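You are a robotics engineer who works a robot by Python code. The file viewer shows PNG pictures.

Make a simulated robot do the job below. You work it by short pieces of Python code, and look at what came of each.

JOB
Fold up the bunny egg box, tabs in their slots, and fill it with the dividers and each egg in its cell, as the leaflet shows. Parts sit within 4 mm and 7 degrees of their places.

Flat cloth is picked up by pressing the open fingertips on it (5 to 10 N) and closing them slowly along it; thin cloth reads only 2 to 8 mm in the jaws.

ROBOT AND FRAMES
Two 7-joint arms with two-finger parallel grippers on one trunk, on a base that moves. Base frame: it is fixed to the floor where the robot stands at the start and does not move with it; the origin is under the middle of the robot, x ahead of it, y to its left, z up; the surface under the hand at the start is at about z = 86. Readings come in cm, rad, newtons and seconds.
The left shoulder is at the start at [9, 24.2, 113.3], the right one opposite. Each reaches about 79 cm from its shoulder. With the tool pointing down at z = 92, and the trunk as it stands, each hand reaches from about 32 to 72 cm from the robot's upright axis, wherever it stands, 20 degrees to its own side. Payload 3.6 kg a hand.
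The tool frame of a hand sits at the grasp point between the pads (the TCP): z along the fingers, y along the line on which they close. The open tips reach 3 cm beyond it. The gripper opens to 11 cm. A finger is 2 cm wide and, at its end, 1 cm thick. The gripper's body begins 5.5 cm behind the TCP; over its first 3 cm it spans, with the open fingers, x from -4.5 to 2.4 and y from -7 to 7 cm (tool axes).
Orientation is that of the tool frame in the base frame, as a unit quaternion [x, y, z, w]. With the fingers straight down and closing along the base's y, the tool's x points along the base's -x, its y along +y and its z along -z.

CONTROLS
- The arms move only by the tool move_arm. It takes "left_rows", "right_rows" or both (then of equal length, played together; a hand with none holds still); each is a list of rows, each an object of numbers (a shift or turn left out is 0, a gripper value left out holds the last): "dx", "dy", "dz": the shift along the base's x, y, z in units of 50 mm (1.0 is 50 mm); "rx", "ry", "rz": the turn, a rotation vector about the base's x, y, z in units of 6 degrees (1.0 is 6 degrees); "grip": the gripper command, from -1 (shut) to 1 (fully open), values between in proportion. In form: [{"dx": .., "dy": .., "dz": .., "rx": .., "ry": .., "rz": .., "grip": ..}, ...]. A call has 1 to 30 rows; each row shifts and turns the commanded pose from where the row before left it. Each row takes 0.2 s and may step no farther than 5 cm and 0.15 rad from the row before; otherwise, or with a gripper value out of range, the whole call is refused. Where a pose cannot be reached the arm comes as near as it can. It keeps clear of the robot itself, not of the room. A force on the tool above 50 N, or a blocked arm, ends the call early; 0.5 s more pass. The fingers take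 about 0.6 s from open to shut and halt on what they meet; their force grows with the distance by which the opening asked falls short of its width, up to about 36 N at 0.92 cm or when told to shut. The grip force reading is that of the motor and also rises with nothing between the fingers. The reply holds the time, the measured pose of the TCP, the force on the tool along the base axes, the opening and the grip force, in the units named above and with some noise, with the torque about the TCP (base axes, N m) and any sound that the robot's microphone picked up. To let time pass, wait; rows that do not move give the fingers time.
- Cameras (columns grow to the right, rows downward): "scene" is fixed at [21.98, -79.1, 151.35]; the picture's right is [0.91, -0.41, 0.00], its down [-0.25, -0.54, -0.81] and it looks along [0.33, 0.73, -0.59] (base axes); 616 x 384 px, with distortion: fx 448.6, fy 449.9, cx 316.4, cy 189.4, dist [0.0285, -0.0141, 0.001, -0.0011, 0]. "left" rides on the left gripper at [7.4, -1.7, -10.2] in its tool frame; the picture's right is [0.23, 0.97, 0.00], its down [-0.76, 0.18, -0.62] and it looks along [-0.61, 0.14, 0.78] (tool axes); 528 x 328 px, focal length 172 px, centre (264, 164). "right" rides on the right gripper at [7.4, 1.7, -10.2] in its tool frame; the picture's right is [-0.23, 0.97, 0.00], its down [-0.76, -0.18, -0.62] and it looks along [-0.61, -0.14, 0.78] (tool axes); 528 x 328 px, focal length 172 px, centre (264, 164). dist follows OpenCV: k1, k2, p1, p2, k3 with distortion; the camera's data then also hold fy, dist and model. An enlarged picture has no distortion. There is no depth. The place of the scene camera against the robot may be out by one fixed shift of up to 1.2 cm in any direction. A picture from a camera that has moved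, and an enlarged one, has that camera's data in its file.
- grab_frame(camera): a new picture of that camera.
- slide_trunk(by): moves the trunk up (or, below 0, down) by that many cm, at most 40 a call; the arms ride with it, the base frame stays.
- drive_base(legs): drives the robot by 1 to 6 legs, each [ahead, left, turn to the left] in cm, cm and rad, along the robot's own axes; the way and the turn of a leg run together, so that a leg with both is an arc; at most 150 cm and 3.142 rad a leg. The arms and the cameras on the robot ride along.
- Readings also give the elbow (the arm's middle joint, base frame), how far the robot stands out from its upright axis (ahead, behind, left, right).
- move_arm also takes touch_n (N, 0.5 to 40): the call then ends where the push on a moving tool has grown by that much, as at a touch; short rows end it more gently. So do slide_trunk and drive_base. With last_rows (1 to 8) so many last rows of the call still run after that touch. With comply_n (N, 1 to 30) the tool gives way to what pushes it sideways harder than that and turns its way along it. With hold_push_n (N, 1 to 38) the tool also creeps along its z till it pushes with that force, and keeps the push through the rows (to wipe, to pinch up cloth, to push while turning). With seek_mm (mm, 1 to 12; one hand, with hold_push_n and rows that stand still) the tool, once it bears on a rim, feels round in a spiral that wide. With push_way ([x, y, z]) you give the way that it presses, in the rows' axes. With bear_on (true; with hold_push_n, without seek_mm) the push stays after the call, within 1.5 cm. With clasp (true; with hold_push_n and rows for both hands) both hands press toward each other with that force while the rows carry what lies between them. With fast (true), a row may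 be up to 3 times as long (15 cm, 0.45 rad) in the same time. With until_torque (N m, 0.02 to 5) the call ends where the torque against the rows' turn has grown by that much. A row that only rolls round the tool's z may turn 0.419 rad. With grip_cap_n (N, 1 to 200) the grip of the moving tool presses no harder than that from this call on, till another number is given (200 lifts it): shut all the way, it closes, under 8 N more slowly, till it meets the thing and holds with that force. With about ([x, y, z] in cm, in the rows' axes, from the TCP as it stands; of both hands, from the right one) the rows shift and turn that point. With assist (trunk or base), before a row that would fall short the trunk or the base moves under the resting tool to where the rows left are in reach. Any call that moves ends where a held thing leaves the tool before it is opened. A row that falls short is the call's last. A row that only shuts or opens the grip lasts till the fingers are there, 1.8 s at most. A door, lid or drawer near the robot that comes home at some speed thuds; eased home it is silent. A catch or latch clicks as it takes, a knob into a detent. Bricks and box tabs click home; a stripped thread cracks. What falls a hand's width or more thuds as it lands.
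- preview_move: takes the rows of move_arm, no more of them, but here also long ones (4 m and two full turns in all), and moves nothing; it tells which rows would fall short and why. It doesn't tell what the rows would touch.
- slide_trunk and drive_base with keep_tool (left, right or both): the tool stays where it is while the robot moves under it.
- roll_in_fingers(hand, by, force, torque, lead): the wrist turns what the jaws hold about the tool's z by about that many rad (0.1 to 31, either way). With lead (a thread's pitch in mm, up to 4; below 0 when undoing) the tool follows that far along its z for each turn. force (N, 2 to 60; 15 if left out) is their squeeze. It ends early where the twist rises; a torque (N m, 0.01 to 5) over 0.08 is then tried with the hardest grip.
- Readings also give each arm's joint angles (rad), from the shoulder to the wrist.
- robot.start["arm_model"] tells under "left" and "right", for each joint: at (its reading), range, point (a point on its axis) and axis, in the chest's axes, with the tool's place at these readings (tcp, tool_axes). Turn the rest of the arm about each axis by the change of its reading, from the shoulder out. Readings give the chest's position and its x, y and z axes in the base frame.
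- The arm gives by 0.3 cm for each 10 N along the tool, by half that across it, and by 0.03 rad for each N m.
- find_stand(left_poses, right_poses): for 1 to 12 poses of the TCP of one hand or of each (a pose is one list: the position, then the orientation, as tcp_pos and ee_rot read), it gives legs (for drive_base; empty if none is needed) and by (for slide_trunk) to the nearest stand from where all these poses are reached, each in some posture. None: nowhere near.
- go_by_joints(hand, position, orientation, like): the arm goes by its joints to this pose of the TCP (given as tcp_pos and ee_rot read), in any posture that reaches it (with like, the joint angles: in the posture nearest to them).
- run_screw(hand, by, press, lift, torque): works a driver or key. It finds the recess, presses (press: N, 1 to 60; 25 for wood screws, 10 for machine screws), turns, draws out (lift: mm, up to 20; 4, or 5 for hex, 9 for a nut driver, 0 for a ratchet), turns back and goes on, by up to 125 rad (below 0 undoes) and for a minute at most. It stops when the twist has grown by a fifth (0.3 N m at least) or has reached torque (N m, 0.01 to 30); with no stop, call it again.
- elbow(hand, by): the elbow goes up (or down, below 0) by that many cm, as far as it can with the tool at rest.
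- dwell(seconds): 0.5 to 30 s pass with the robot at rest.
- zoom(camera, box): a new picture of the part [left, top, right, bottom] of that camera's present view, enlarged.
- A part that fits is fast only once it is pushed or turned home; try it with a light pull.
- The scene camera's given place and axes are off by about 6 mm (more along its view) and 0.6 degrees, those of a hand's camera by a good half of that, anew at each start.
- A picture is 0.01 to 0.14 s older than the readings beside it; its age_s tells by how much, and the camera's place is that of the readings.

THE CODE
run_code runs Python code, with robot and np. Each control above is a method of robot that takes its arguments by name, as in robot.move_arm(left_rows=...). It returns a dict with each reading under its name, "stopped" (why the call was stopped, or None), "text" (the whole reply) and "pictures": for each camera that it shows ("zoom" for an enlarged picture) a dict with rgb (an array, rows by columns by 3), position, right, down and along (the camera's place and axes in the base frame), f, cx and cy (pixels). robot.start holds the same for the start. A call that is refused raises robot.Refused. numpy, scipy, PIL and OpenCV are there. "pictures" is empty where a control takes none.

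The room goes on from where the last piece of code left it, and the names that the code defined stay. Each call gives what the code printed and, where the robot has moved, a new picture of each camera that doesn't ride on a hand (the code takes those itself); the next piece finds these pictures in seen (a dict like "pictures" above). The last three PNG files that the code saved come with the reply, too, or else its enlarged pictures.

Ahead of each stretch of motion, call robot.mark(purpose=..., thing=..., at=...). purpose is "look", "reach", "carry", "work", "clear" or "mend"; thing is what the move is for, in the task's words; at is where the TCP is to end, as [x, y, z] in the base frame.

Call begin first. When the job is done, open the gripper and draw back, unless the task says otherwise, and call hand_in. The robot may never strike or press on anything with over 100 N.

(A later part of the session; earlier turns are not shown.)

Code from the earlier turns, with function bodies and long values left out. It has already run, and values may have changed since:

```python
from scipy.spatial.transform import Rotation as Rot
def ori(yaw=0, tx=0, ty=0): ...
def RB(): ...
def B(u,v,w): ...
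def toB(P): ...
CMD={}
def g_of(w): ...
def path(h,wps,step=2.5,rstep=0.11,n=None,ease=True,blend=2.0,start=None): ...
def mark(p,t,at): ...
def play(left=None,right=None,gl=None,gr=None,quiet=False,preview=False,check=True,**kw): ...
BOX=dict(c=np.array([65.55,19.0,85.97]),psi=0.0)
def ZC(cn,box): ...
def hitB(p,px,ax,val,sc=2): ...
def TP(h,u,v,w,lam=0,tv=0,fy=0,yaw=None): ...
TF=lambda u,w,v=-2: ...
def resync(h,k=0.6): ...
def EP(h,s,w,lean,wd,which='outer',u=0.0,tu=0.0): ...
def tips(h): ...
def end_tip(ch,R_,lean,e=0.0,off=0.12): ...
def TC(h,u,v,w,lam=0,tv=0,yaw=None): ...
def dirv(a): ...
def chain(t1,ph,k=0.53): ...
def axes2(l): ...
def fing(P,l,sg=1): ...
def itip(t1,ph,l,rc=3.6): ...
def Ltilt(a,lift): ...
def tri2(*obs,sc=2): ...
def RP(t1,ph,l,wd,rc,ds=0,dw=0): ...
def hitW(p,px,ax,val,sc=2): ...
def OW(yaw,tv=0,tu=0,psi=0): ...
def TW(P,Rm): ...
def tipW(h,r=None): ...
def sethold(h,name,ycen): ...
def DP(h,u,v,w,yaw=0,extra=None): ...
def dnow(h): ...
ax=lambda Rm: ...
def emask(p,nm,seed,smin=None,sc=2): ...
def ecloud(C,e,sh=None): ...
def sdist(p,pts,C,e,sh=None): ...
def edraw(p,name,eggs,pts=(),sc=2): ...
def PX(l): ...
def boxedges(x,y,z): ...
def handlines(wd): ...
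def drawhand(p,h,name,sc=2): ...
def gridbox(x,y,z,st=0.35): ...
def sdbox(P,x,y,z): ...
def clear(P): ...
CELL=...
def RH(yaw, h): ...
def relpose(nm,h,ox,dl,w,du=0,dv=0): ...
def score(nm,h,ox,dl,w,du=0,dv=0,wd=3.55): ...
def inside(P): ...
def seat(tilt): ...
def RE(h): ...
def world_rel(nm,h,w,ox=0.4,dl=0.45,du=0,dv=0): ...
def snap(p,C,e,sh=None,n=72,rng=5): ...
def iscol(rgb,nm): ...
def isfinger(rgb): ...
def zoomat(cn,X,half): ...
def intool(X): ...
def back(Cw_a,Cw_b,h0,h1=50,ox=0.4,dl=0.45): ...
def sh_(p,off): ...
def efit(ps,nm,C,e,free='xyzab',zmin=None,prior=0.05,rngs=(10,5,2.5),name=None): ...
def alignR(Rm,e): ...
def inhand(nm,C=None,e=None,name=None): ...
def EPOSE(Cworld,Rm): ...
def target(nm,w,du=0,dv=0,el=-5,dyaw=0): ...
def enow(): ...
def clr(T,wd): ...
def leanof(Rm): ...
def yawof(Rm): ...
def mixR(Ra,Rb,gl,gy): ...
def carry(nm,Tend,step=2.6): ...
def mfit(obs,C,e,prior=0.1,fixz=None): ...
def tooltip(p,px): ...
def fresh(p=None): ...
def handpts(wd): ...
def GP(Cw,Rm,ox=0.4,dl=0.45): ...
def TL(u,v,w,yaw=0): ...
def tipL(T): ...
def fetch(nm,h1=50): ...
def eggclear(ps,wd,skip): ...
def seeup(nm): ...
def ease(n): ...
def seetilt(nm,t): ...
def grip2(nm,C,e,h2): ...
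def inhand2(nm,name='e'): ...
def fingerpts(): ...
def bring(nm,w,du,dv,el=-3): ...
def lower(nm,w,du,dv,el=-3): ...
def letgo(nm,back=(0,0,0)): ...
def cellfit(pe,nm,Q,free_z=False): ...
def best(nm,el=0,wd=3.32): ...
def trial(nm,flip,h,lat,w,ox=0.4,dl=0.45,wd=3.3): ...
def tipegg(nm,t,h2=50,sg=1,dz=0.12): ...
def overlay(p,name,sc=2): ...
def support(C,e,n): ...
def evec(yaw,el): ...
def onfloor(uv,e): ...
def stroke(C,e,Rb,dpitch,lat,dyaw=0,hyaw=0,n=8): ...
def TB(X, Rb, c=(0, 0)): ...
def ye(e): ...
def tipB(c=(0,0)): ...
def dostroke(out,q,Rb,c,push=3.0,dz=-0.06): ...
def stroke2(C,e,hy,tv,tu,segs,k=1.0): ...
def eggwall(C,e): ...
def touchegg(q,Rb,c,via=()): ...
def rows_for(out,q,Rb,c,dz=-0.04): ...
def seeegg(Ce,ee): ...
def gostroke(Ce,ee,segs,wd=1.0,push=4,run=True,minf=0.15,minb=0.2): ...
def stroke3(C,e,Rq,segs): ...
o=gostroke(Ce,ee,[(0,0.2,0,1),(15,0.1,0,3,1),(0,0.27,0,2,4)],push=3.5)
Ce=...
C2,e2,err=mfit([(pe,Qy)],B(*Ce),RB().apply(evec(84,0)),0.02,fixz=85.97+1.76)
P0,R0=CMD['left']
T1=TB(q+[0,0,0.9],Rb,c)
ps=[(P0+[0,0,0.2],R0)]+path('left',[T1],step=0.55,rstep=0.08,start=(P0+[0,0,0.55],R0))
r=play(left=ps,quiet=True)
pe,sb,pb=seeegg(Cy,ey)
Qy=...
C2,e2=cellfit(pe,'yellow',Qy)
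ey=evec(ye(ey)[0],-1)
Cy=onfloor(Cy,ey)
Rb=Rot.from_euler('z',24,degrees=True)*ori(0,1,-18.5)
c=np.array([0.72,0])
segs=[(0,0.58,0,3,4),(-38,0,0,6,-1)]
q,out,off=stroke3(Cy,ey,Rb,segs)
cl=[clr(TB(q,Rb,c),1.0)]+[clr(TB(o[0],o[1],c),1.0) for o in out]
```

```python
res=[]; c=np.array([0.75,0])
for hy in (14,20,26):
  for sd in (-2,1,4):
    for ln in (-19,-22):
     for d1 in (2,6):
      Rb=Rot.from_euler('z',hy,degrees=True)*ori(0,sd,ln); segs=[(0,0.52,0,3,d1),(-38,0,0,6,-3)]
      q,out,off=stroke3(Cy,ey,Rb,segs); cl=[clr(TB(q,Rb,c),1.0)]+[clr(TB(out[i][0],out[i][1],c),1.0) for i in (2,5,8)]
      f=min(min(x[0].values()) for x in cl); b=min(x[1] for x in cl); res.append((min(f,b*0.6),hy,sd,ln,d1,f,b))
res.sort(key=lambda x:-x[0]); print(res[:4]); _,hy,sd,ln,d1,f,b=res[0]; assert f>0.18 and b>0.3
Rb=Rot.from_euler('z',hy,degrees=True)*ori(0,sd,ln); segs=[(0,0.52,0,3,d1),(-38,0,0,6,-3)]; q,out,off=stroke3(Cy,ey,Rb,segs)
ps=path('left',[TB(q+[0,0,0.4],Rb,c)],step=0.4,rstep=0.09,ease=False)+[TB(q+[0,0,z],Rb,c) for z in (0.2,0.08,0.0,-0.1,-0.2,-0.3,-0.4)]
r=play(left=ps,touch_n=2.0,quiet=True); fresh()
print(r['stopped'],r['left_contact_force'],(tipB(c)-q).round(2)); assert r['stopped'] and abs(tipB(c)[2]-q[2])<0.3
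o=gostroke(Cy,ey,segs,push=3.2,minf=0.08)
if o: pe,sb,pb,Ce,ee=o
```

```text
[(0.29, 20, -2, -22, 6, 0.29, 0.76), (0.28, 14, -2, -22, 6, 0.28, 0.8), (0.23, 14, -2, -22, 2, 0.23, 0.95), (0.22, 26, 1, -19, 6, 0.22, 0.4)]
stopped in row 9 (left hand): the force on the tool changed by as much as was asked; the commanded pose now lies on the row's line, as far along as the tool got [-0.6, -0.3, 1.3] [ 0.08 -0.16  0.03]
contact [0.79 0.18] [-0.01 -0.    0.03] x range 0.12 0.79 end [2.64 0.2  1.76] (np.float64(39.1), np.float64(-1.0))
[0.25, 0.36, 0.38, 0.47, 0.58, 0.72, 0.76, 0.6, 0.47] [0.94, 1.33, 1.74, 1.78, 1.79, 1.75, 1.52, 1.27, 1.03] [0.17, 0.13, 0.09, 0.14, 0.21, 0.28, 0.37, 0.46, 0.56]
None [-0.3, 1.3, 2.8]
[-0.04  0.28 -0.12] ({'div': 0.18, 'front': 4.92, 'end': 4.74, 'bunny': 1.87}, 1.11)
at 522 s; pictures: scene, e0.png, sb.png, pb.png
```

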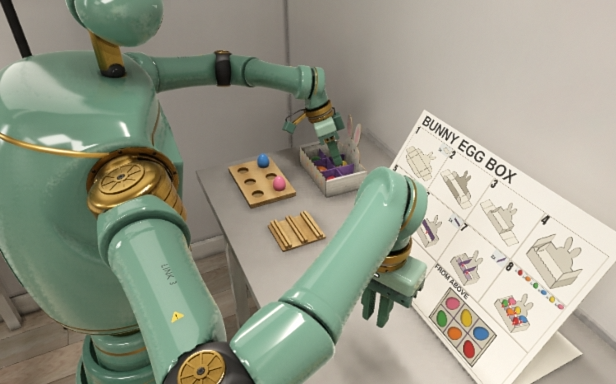

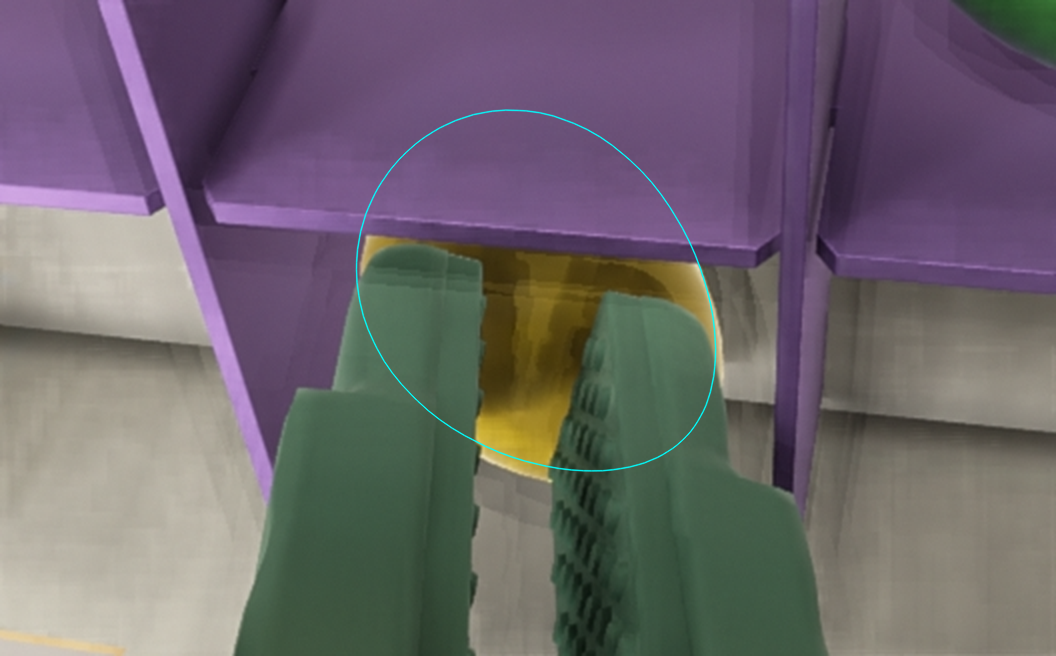

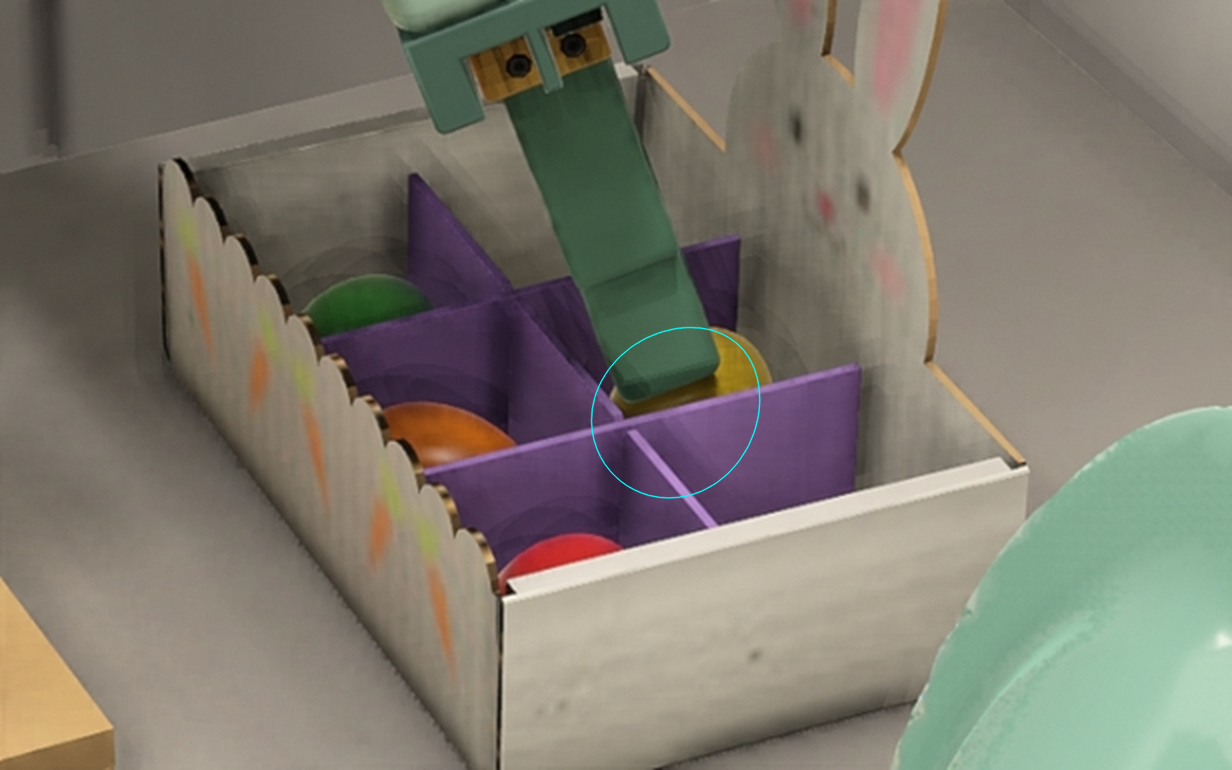

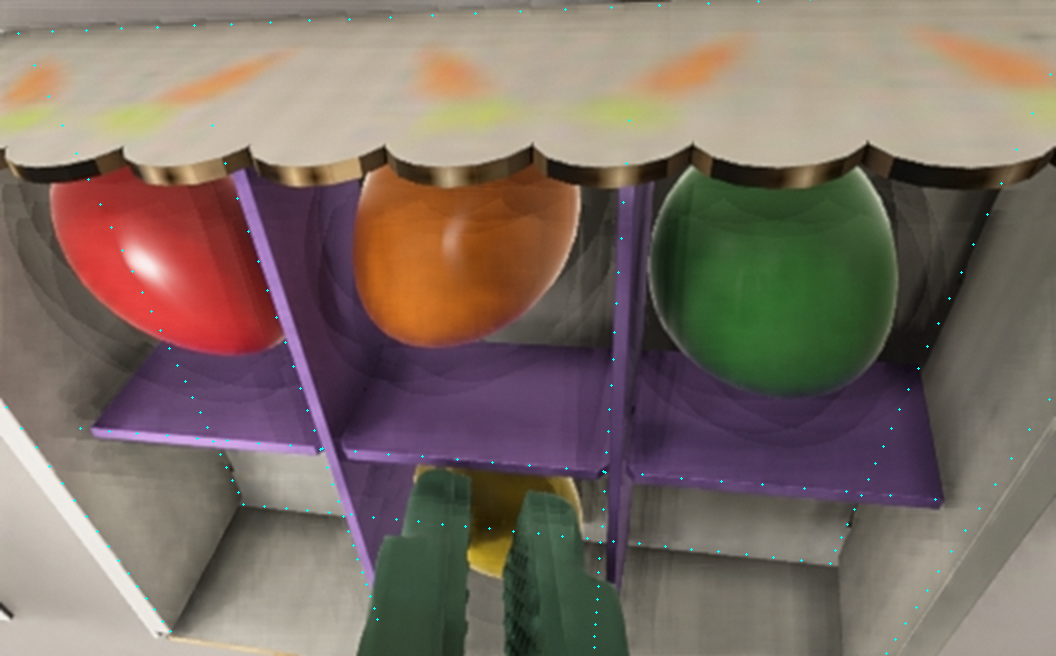

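```python
P0,R0=CMD['left']
ps=[(P0+[0,0,z],R0) for z in (0.1,0.3,0.85)]+path('left',[TB((0.6,0.8,7.0),ori(-20,3,-3))],step=1.6,rstep=0.1,start=(P0+[0,0,0.85],R0))
print([(min(clr(p,1.0)[0].values()),clr(p,1.0)[1]) for p in ps])
mark('clear','yellow egg',ps[-1][0])
r=play(left=ps,gl=[None]*3+[-1],quiet=True)
pe=zoomat('left',B(2.7,0,1.76),36); fresh(pe); edraw(pe,'e0.png',[(B(2.7,0,1.76),RB().apply(evec(45,-2)))])
sb=ZC('scene',[305,135,365,195]); edraw(sb,'sb.png',[(B(2.7,0,1.76),RB().apply(evec(45,-2)))])
pb=ZC('left',[140,20,400,182]); overlay(pb,'pb.png')
```

```text
[(0.23, 1.11), (0.26, 1.11), (0.39, 1.11), (0.42, 0.97), (0.92, 0.78), (1.69, 0.91), (2.44, 1.37), (2.97, 1.74)]
at 524 s; pictures: scene, e0.png, sb.png, pb.png
```

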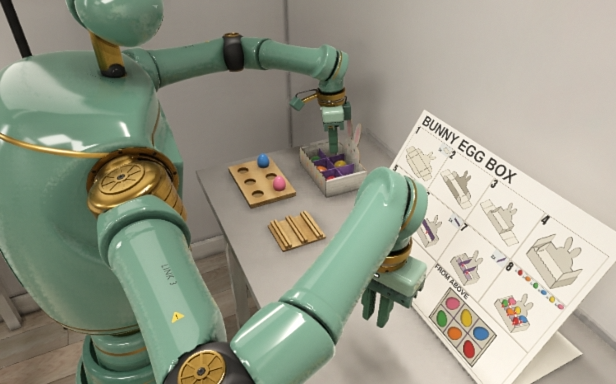

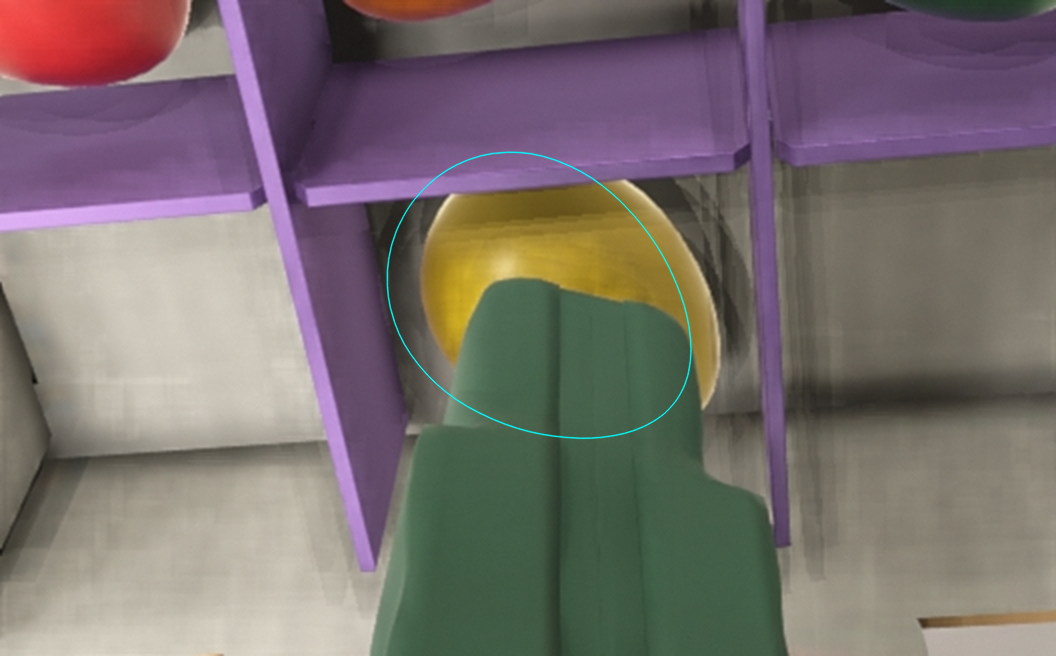

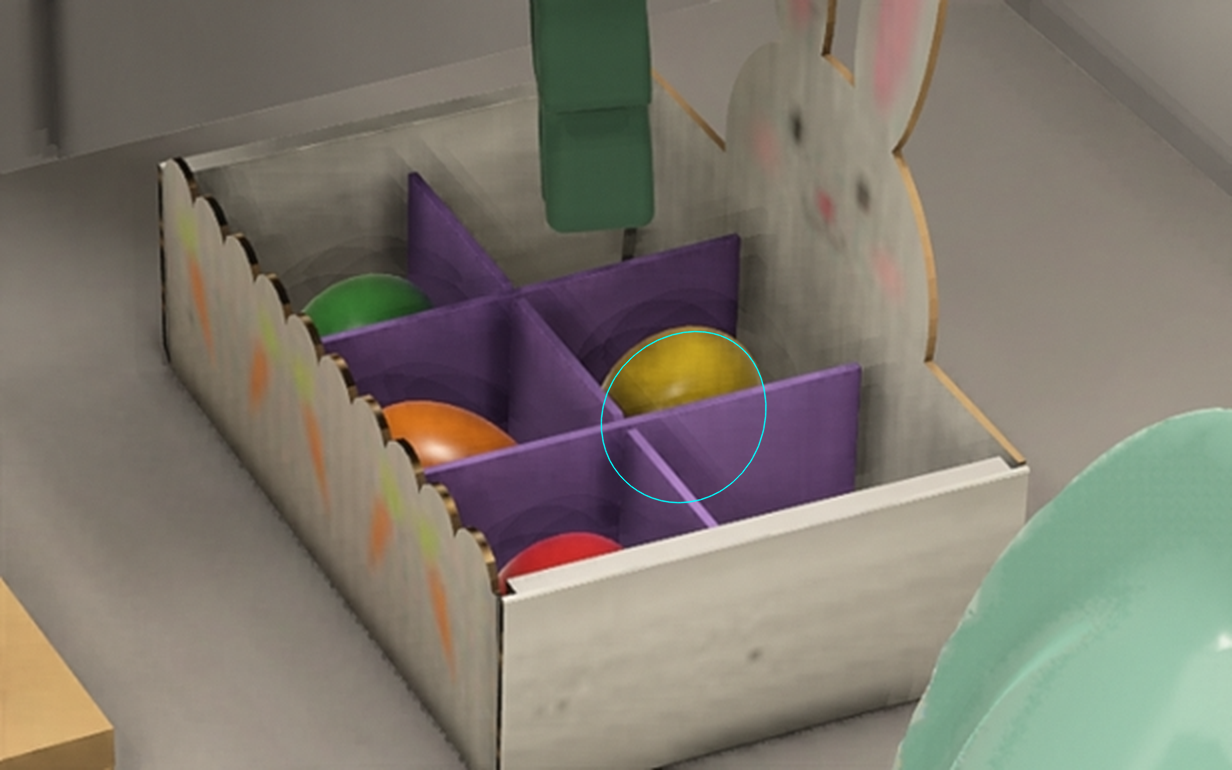

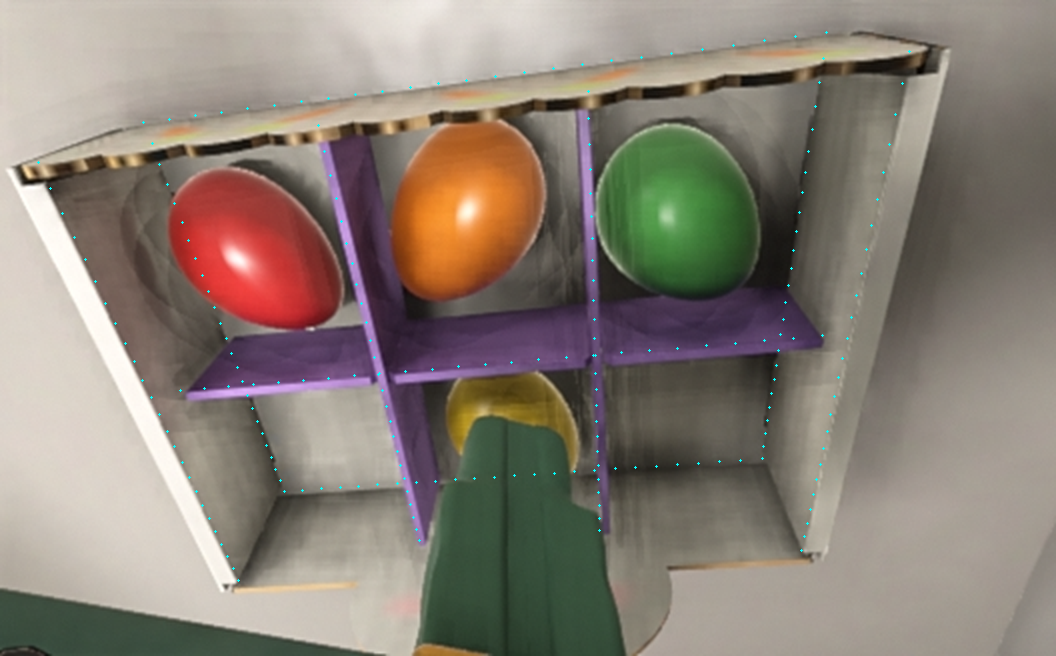

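```python
Qy=[(452,195),(430,228),(421,272),(432,325),(456,363),(628,180),(672,222),(705,280),(721,345),(716,385),(704,407)]
C,e=cellfit(pe,'yellow',Qy)
Qs=[(603,385),(618,358),(650,336),(690,326),(725,332),(750,352),(760,378)]
C2,e2,err=mfit([(pe,Qy),(sb,Qs)],C,e,0.02,fixz=85.97+1.76); print('two views',toB(C2).round(2),ye(RB().inv().apply(e2)),err)
PO={k:zoomat('left',B(*CELL[k][:2],1.75),44) for k in ('green','orange')}
for k in PO:
    u,v,yaw=CELL[k]; C0={'green':B(-2.3,4.8,1.76),'orange':B(-2.95,-0.26,1.76)}[k]
    C,e,n=efit([PO[k]],k,C0,RB().apply(evec(yaw,-3)),'xyab',prior=0.03,rngs=(10,5,2.5),name=k); print(k,toB(C).round(2),ye(RB().inv().apply(e)),n)
for nm_,px,w_ in (('corner R',(279,495),0.16),('corner L',(766,464),0.16),('top back R',(238,584),4.76),('top back L',(803,553),4.76),('long R end',(188,397),3.77),('long L end',(823,343),3.77),('L short front',(583,112),3.77),('L short tip',(605,530),3.77),('R short front',(325,143),3.77),('R short tip',(422,541),3.77)): print(nm_,hitB(pb,px,2,w_).round(2))
```

```text
yellow [2.75 0.41 1.76] yaw 42.2 el 2.4 0.031
two views [2.78 0.4  1.73] (np.float64(42.3), np.float64(-1.2)) 0.089
green [-2.25  4.73  1.76] (np.float64(47.3), np.float64(4.9)) [90]
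orange [-2.85 -0.29  1.76] (np.float64(-46.6), np.float64(4.5)) [89]
corner R [ 5.45 -8.08  0.16]
corner L [5.52 8.03 0.16]
top back R [ 5.46 -7.93  4.76]
top back L [5.42 7.93 4.76]
long R end [ 0.07 -7.56  3.77]
long L end [0.07 7.75 3.77]
L short front [-4.88  2.5   3.77]
L short tip [5.02 2.76 3.77]
R short front [-4.9  -2.55  3.77]
R short tip [ 5.03 -2.5   3.77]
at 524 s; pictures: green0.png, orange0.png
```

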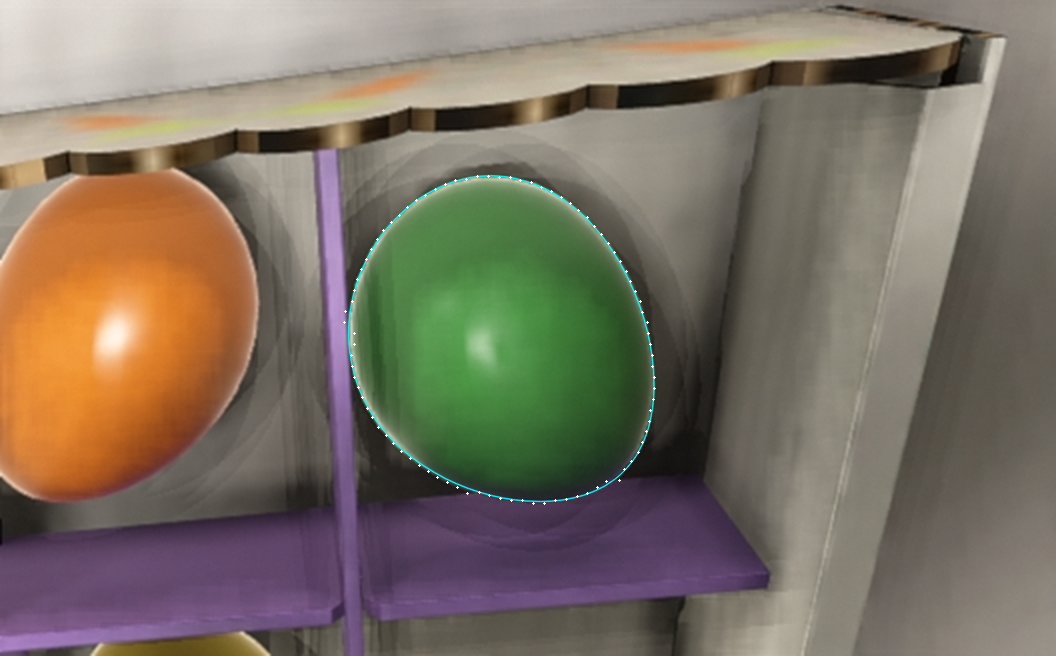

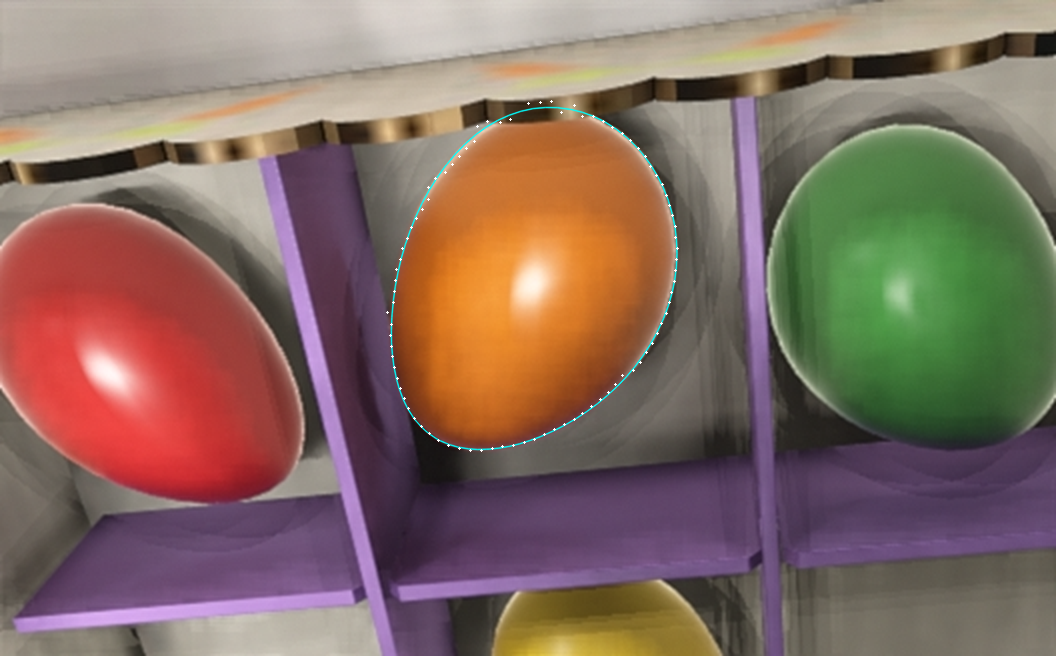

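```python
BOX['c']=B(0.13,0,0)
def nudge(nm,uv,yaw,lat,hy,tv,tu,via=(),dx=0.0,dpitch=0):
    e=evec(yaw,-2); C=onfloor(np.array(uv),e); Rb=ori(hy,tv,tu); n=max(3,int(np.ceil(abs(lat)/0.13)))
    q,out,off=stroke2(C,e,hy,tv,tu,[(0,lat,dpitch,n)],k=0); c=-(off.max(0)+off.min(0))[:2]/2+[dx,0]
    cl=[clr(TB(q,Rb,c),0.1)]+[clr(TB(o[0],o[1],c),0.1) for o in out]; f=min(min(x[0].values()) for x in cl); b=min(x[1] for x in cl)
    print(nm,'end',out[-1][2].round(2),'clear',f,b); assert f>0.2 and b>0.3
    mark('mend',nm+' egg (ease it to its place)',TB(out[-1][0],Rb,c)[0])
    touchegg(q,Rb,c,via); PS=rows_for(out,q,Rb,c,dz=-0.03)
    r=play(left=PS+PS[-1:],hold_push_n=2.5,quiet=True); fresh(); print(r['stopped'],r['left_contact_force'],(CMD['left'][0]-PS[-1][0]).round(2))
    return out[-1][2:4]
def liftto(X,Rb,what):
    P0,R0=CMD['left']; ps=[(P0+[0,0,z],R0) for z in (0.1,0.35,1.0)]+path('left',[TB(X,Rb)],step=1.6,rstep=0.11,start=(P0+[0,0,1.0],R0))
    print('way',min(min(clr(p,0.1)[0].values()) for p in ps),min(clr(p,0.1)[1] for p in ps))
    mark('clear',what,ps[-1][0]); play(left=ps,quiet=True); fresh()
Ce,ee=nudge('yellow',(2.63,0.40),43,-0.33,-8,0,-17,dx=0.25)
liftto((0.0,0.0,6.3),ori(-15,0,-5),'yellow egg')
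pe,sb,pb=seeegg(onfloor(np.array([2.7,0]),evec(45,-2)),evec(45,-2))
```

```text
yellow end [2.85 0.16 1.75] clear 0.59 1.09
way 0.77 1.28
stopped in row 5 (left hand): the force on the tool changed by as much as was asked; the commanded pose now lies on the row's line, as far along as the tool got [-0.3, -0.5, -0.1] [ 0.01 -0.05 -0.02]
None [-1.2, 0.0, 1.0] [ 0.05 -0.07  0.12]
way 0.79 1.08
at 530 s; pictures: scene, e0.png, sb.png, pb.png
```

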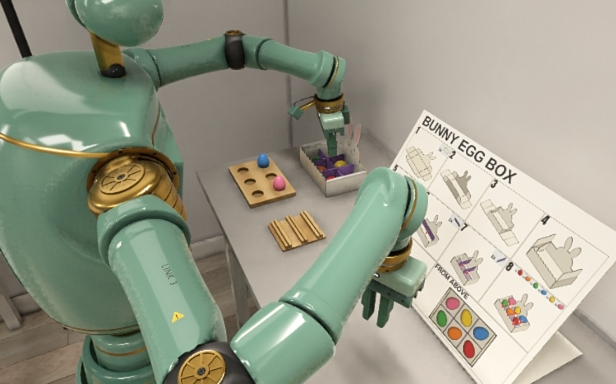

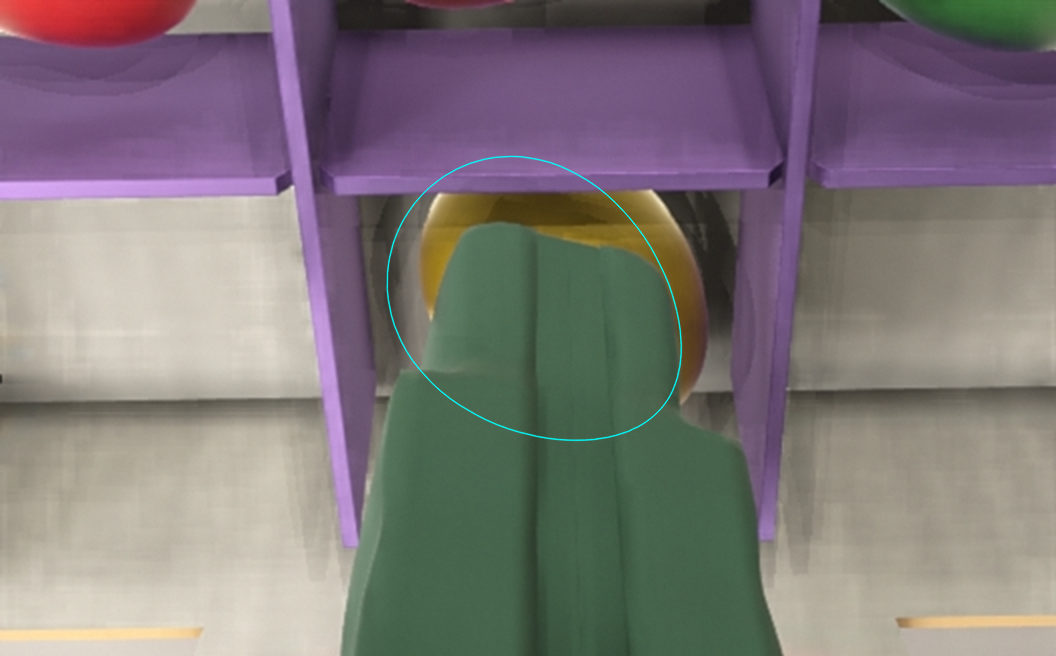

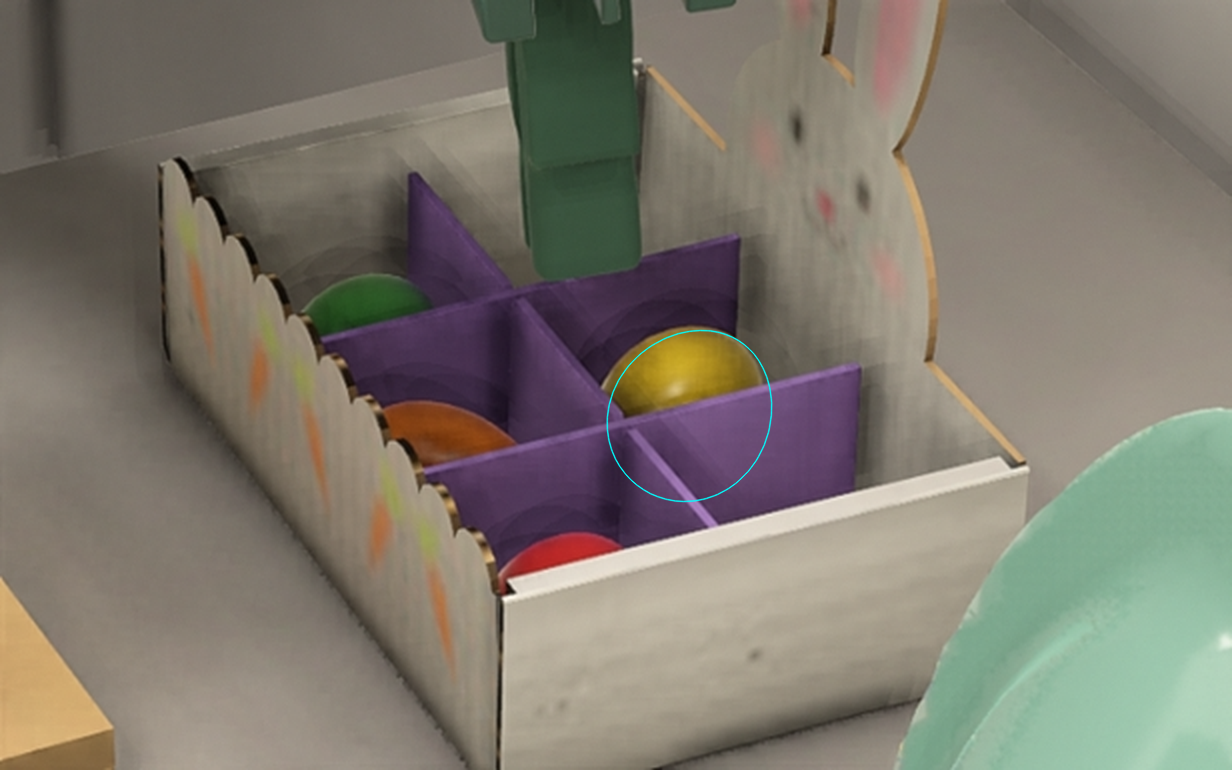

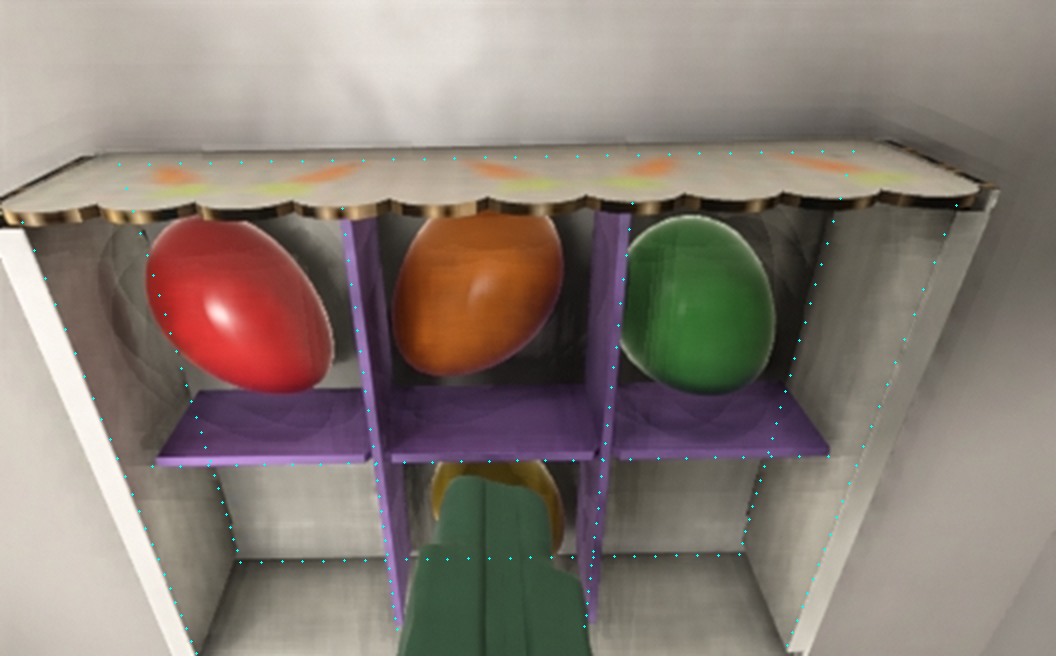

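```python
Ce,ee=nudge('green',(-2.39,4.73),47,0.66,-20,0,0,via=[TB((-1.8,3.2,6.0),ori(-18,0,-2))])
pe,sb,pb=seeegg(Ce,ee)
```

```text
green end [-2.87  5.18  1.75] clear 0.14 2.92
Traceback (most recent call last):
  File "code224", line 1, in <module>
    Ce,ee=nudge('green',(-2.39,4.73),47,0.66,-20,0,0,via=[TB((-1.8,3.2,6.0),ori(-18,0,-2))])
          ~~~~~^^^^^^^^^^^^^^^^^^^^^^^^^^^^^^^^^^^^^^^^^^^^^^^^^^^^^^^^^^^^^^^^^^^^^^^^^^^^^
  File "code223", line 6, in nudge
    print(nm,'end',out[-1][2].round(2),'clear',f,b); assert f>0.2 and b>0.3
                                                            ^^^^^^^^^^^^^^^
AssertionError
at 530 s; pictures: none, as the robot has not moved
```

```python
Ce,ee=nudge('green',(-2.39,4.73),47,0.66,-4,0,0,via=[TB((-1.8,3.2,6.0),ori(-8,0,-2))])
pe,sb,pb=seeegg(Ce,ee)
```

```text
green end [-2.87  5.18  1.75] clear 0.35 3.21
way 0.5 2.08
stopped in row 7 (left hand): the force on the tool changed by as much as was asked; the commanded pose now lies on the row's line, as far along as the tool got [-1.4, 0.0, 2.3] [-0.03 -0.04 -0.06]
None [-0.4, -0.9, 0.5] [-0.08  0.03  0.25]
at 535 s; pictures: scene, e0.png, sb.png, pb.png
```

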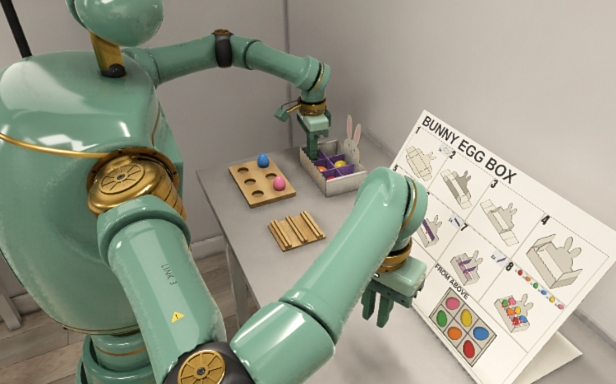

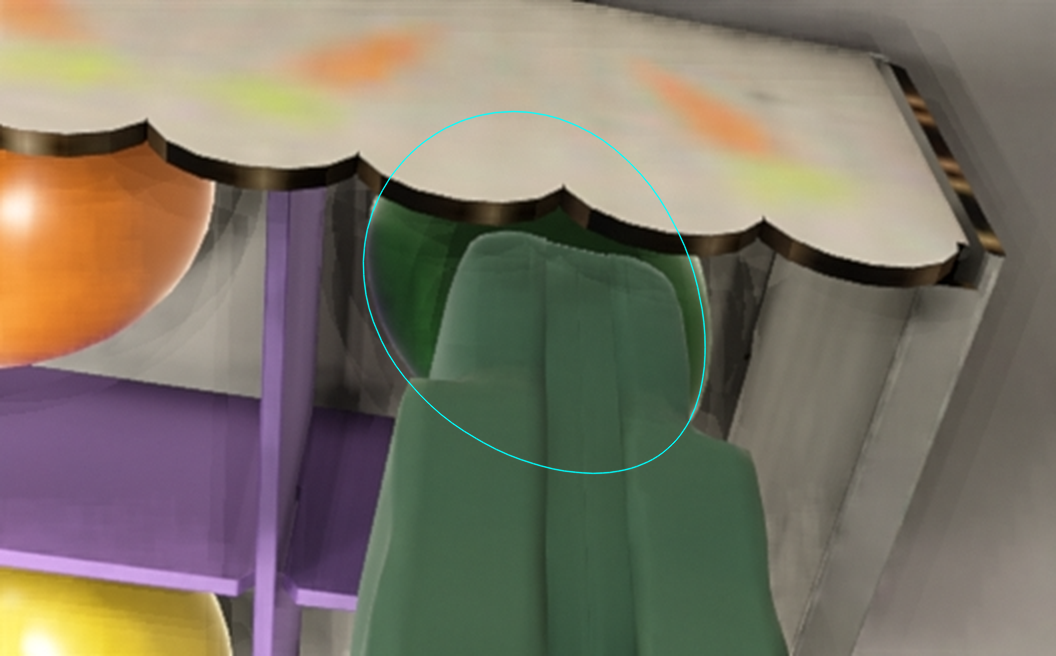

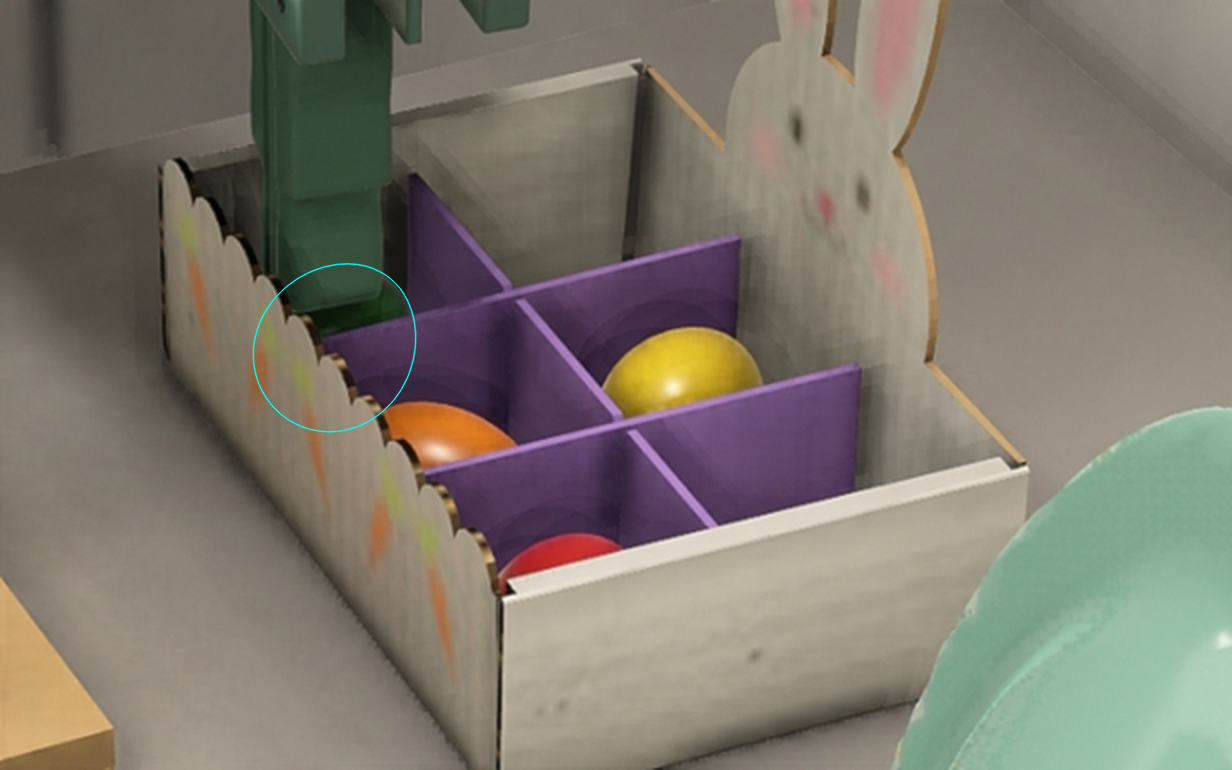

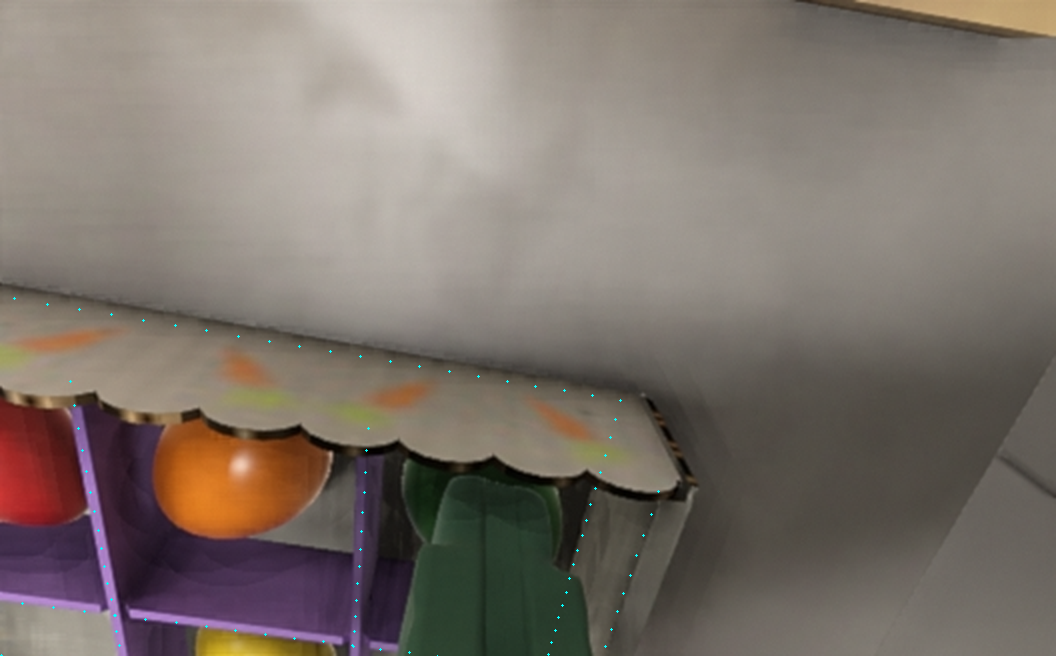

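```python
P0,R0=CMD['left']; ps=[(P0+[0,0,z],R0) for z in (0.1,0.35,1.0)]+path('left',[TB((-2.6,4.6,6.2),ori(-15,0,0)),TB((-2.9,0.6,6.6),ori(-42,0,0)),TB((-3.0,-0.2,5.8),ori(-45,0,0))],step=1.8,rstep=0.12,start=(P0+[0,0,1.0],R0),blend=1.2)
print([min(clr(p,0.1 if i<6 else 1.4)[0].values()) for i,p in enumerate(ps)])
mark('mend','orange egg (ease it to its place)',ps[-1][0]); r=play(left=ps,gl=[None]*6+[g_of(1.4)],quiet=True); print(r['left_width'])
pe,sb,pb=seeegg(onfloor(np.array([-2.7,5.28]),evec(45,-2)),evec(45,-2))
pb=ZC('left',[120,0,420,187]); overlay(pb,'pb.png')
```

```text
[0.77, 0.77, 0.77, 0.97, 1.26, 1.57, 1.31, 1.23, 1.2, 1.19, 0.96, 0.46]
1.4
at 538 s; pictures: scene, e0.png, sb.png, pb.png
```

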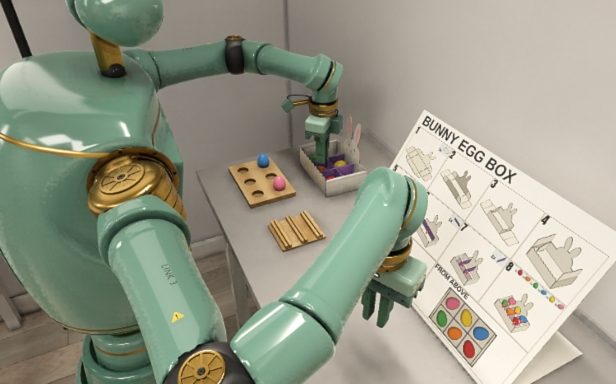

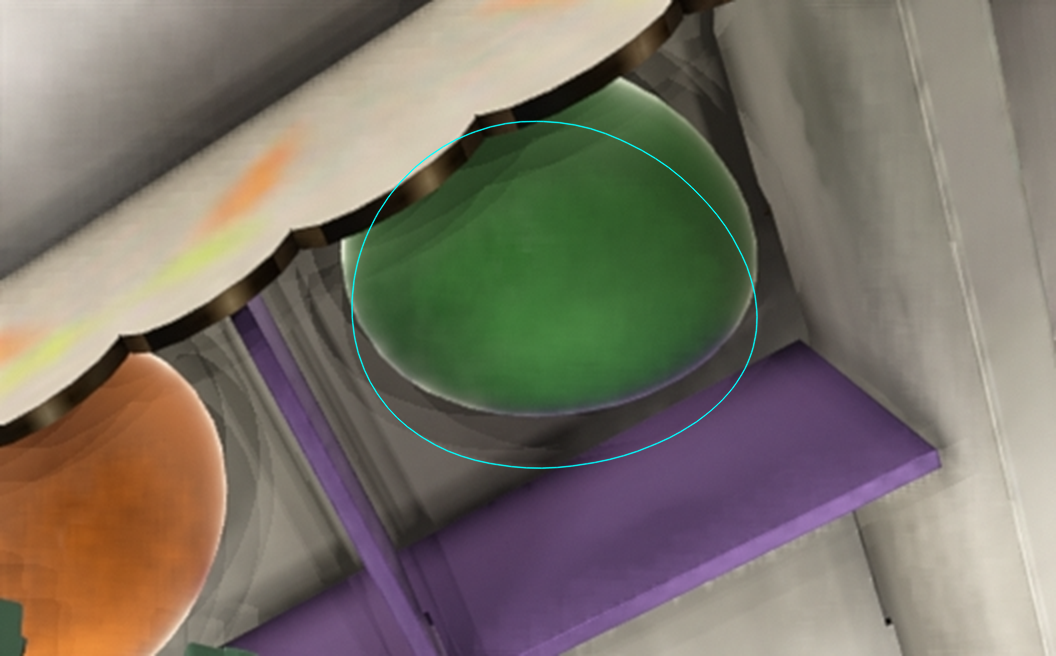

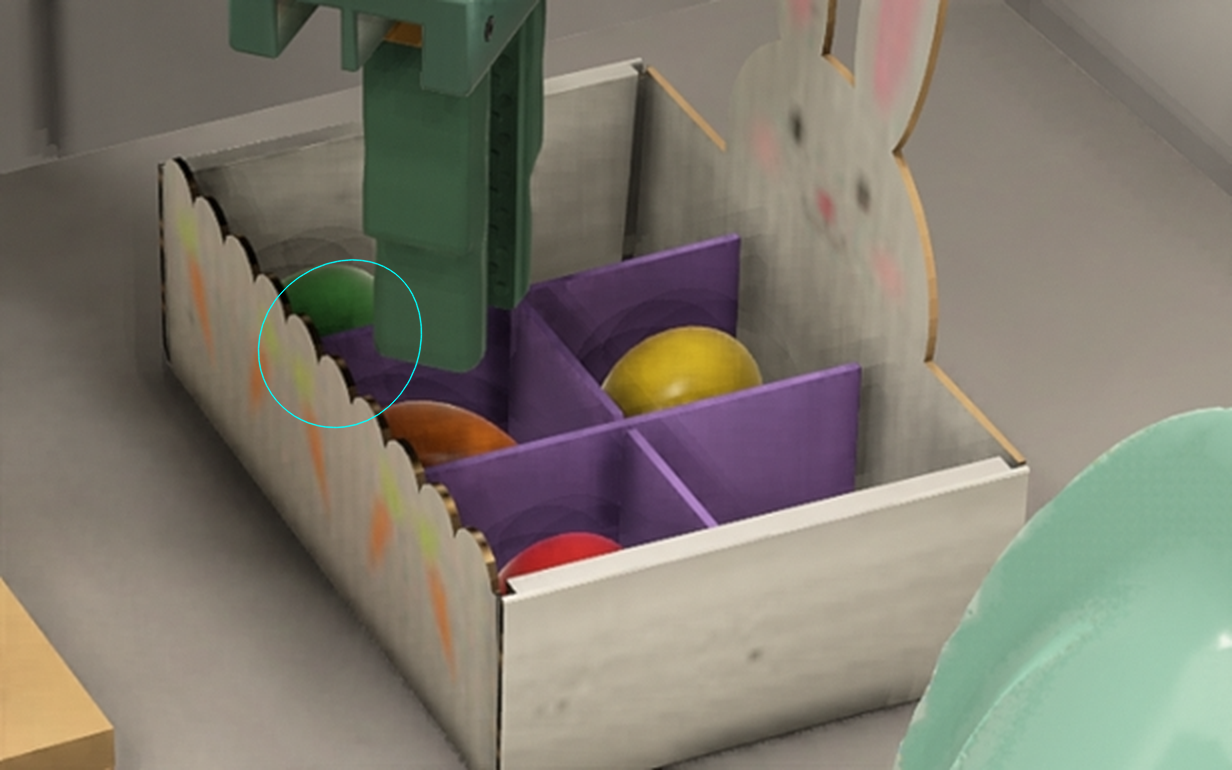

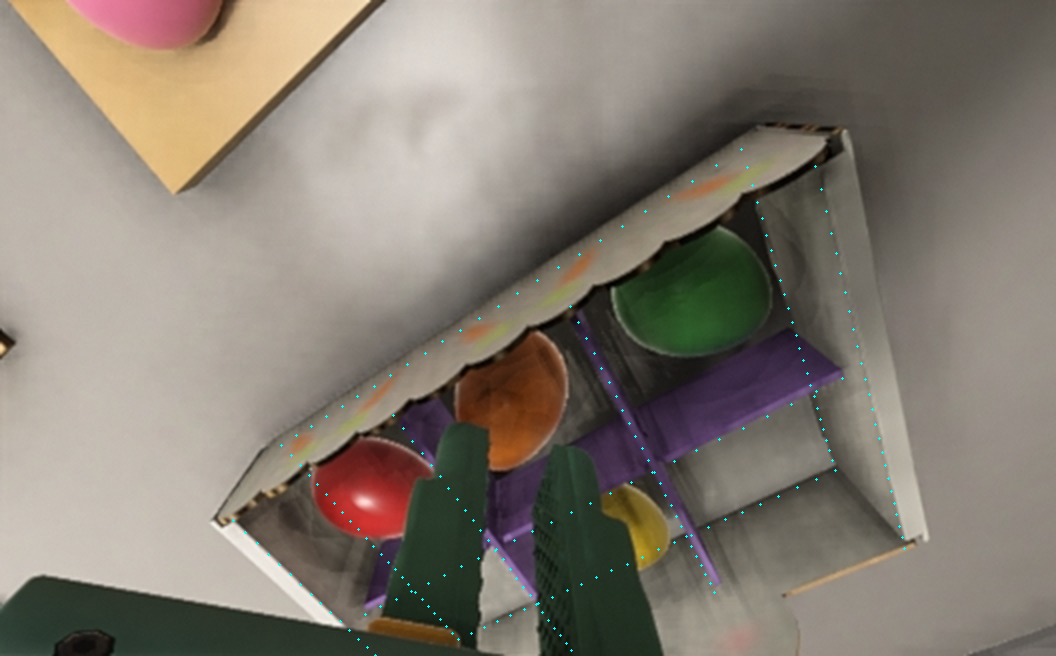

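```python
cellfit(pe,'green',[(342,242),(347,295),(375,350),(430,393),(490,411),(540,415),(620,404),(690,371),(740,322),(757,265),(745,200),(700,137),(660,100),(622,78)])
for nm_,px,w_ in (('corner L',(835,468),0.16),('top back L',(903,541),4.76),('long L end',(843,375),3.77),('L short front',(578,315),3.77),('L short tip',(716,582),3.77)): print(nm_,hitB(pb,px,2,w_).round(2))
cellfit(pb,'orange',[(536,332),(558,350),(568,385),(560,425),(535,457),(500,471),(458,420),(455,385)])
```

```text
green [-3.26  5.42  1.76] yaw 45.2 el 0.6 0.016
corner L [5.21 7.87 0.16]
top back L [5.02 7.87 4.76]
long L end [-0.2   7.73  3.77]
L short front [-4.92  2.67  3.77]
L short tip [4.64 2.79 3.77]
orange [-3.16 -0.25  1.76] yaw -41.4 el -0.9 0.051
at 538 s; pictures: none, as the robot has not moved
```

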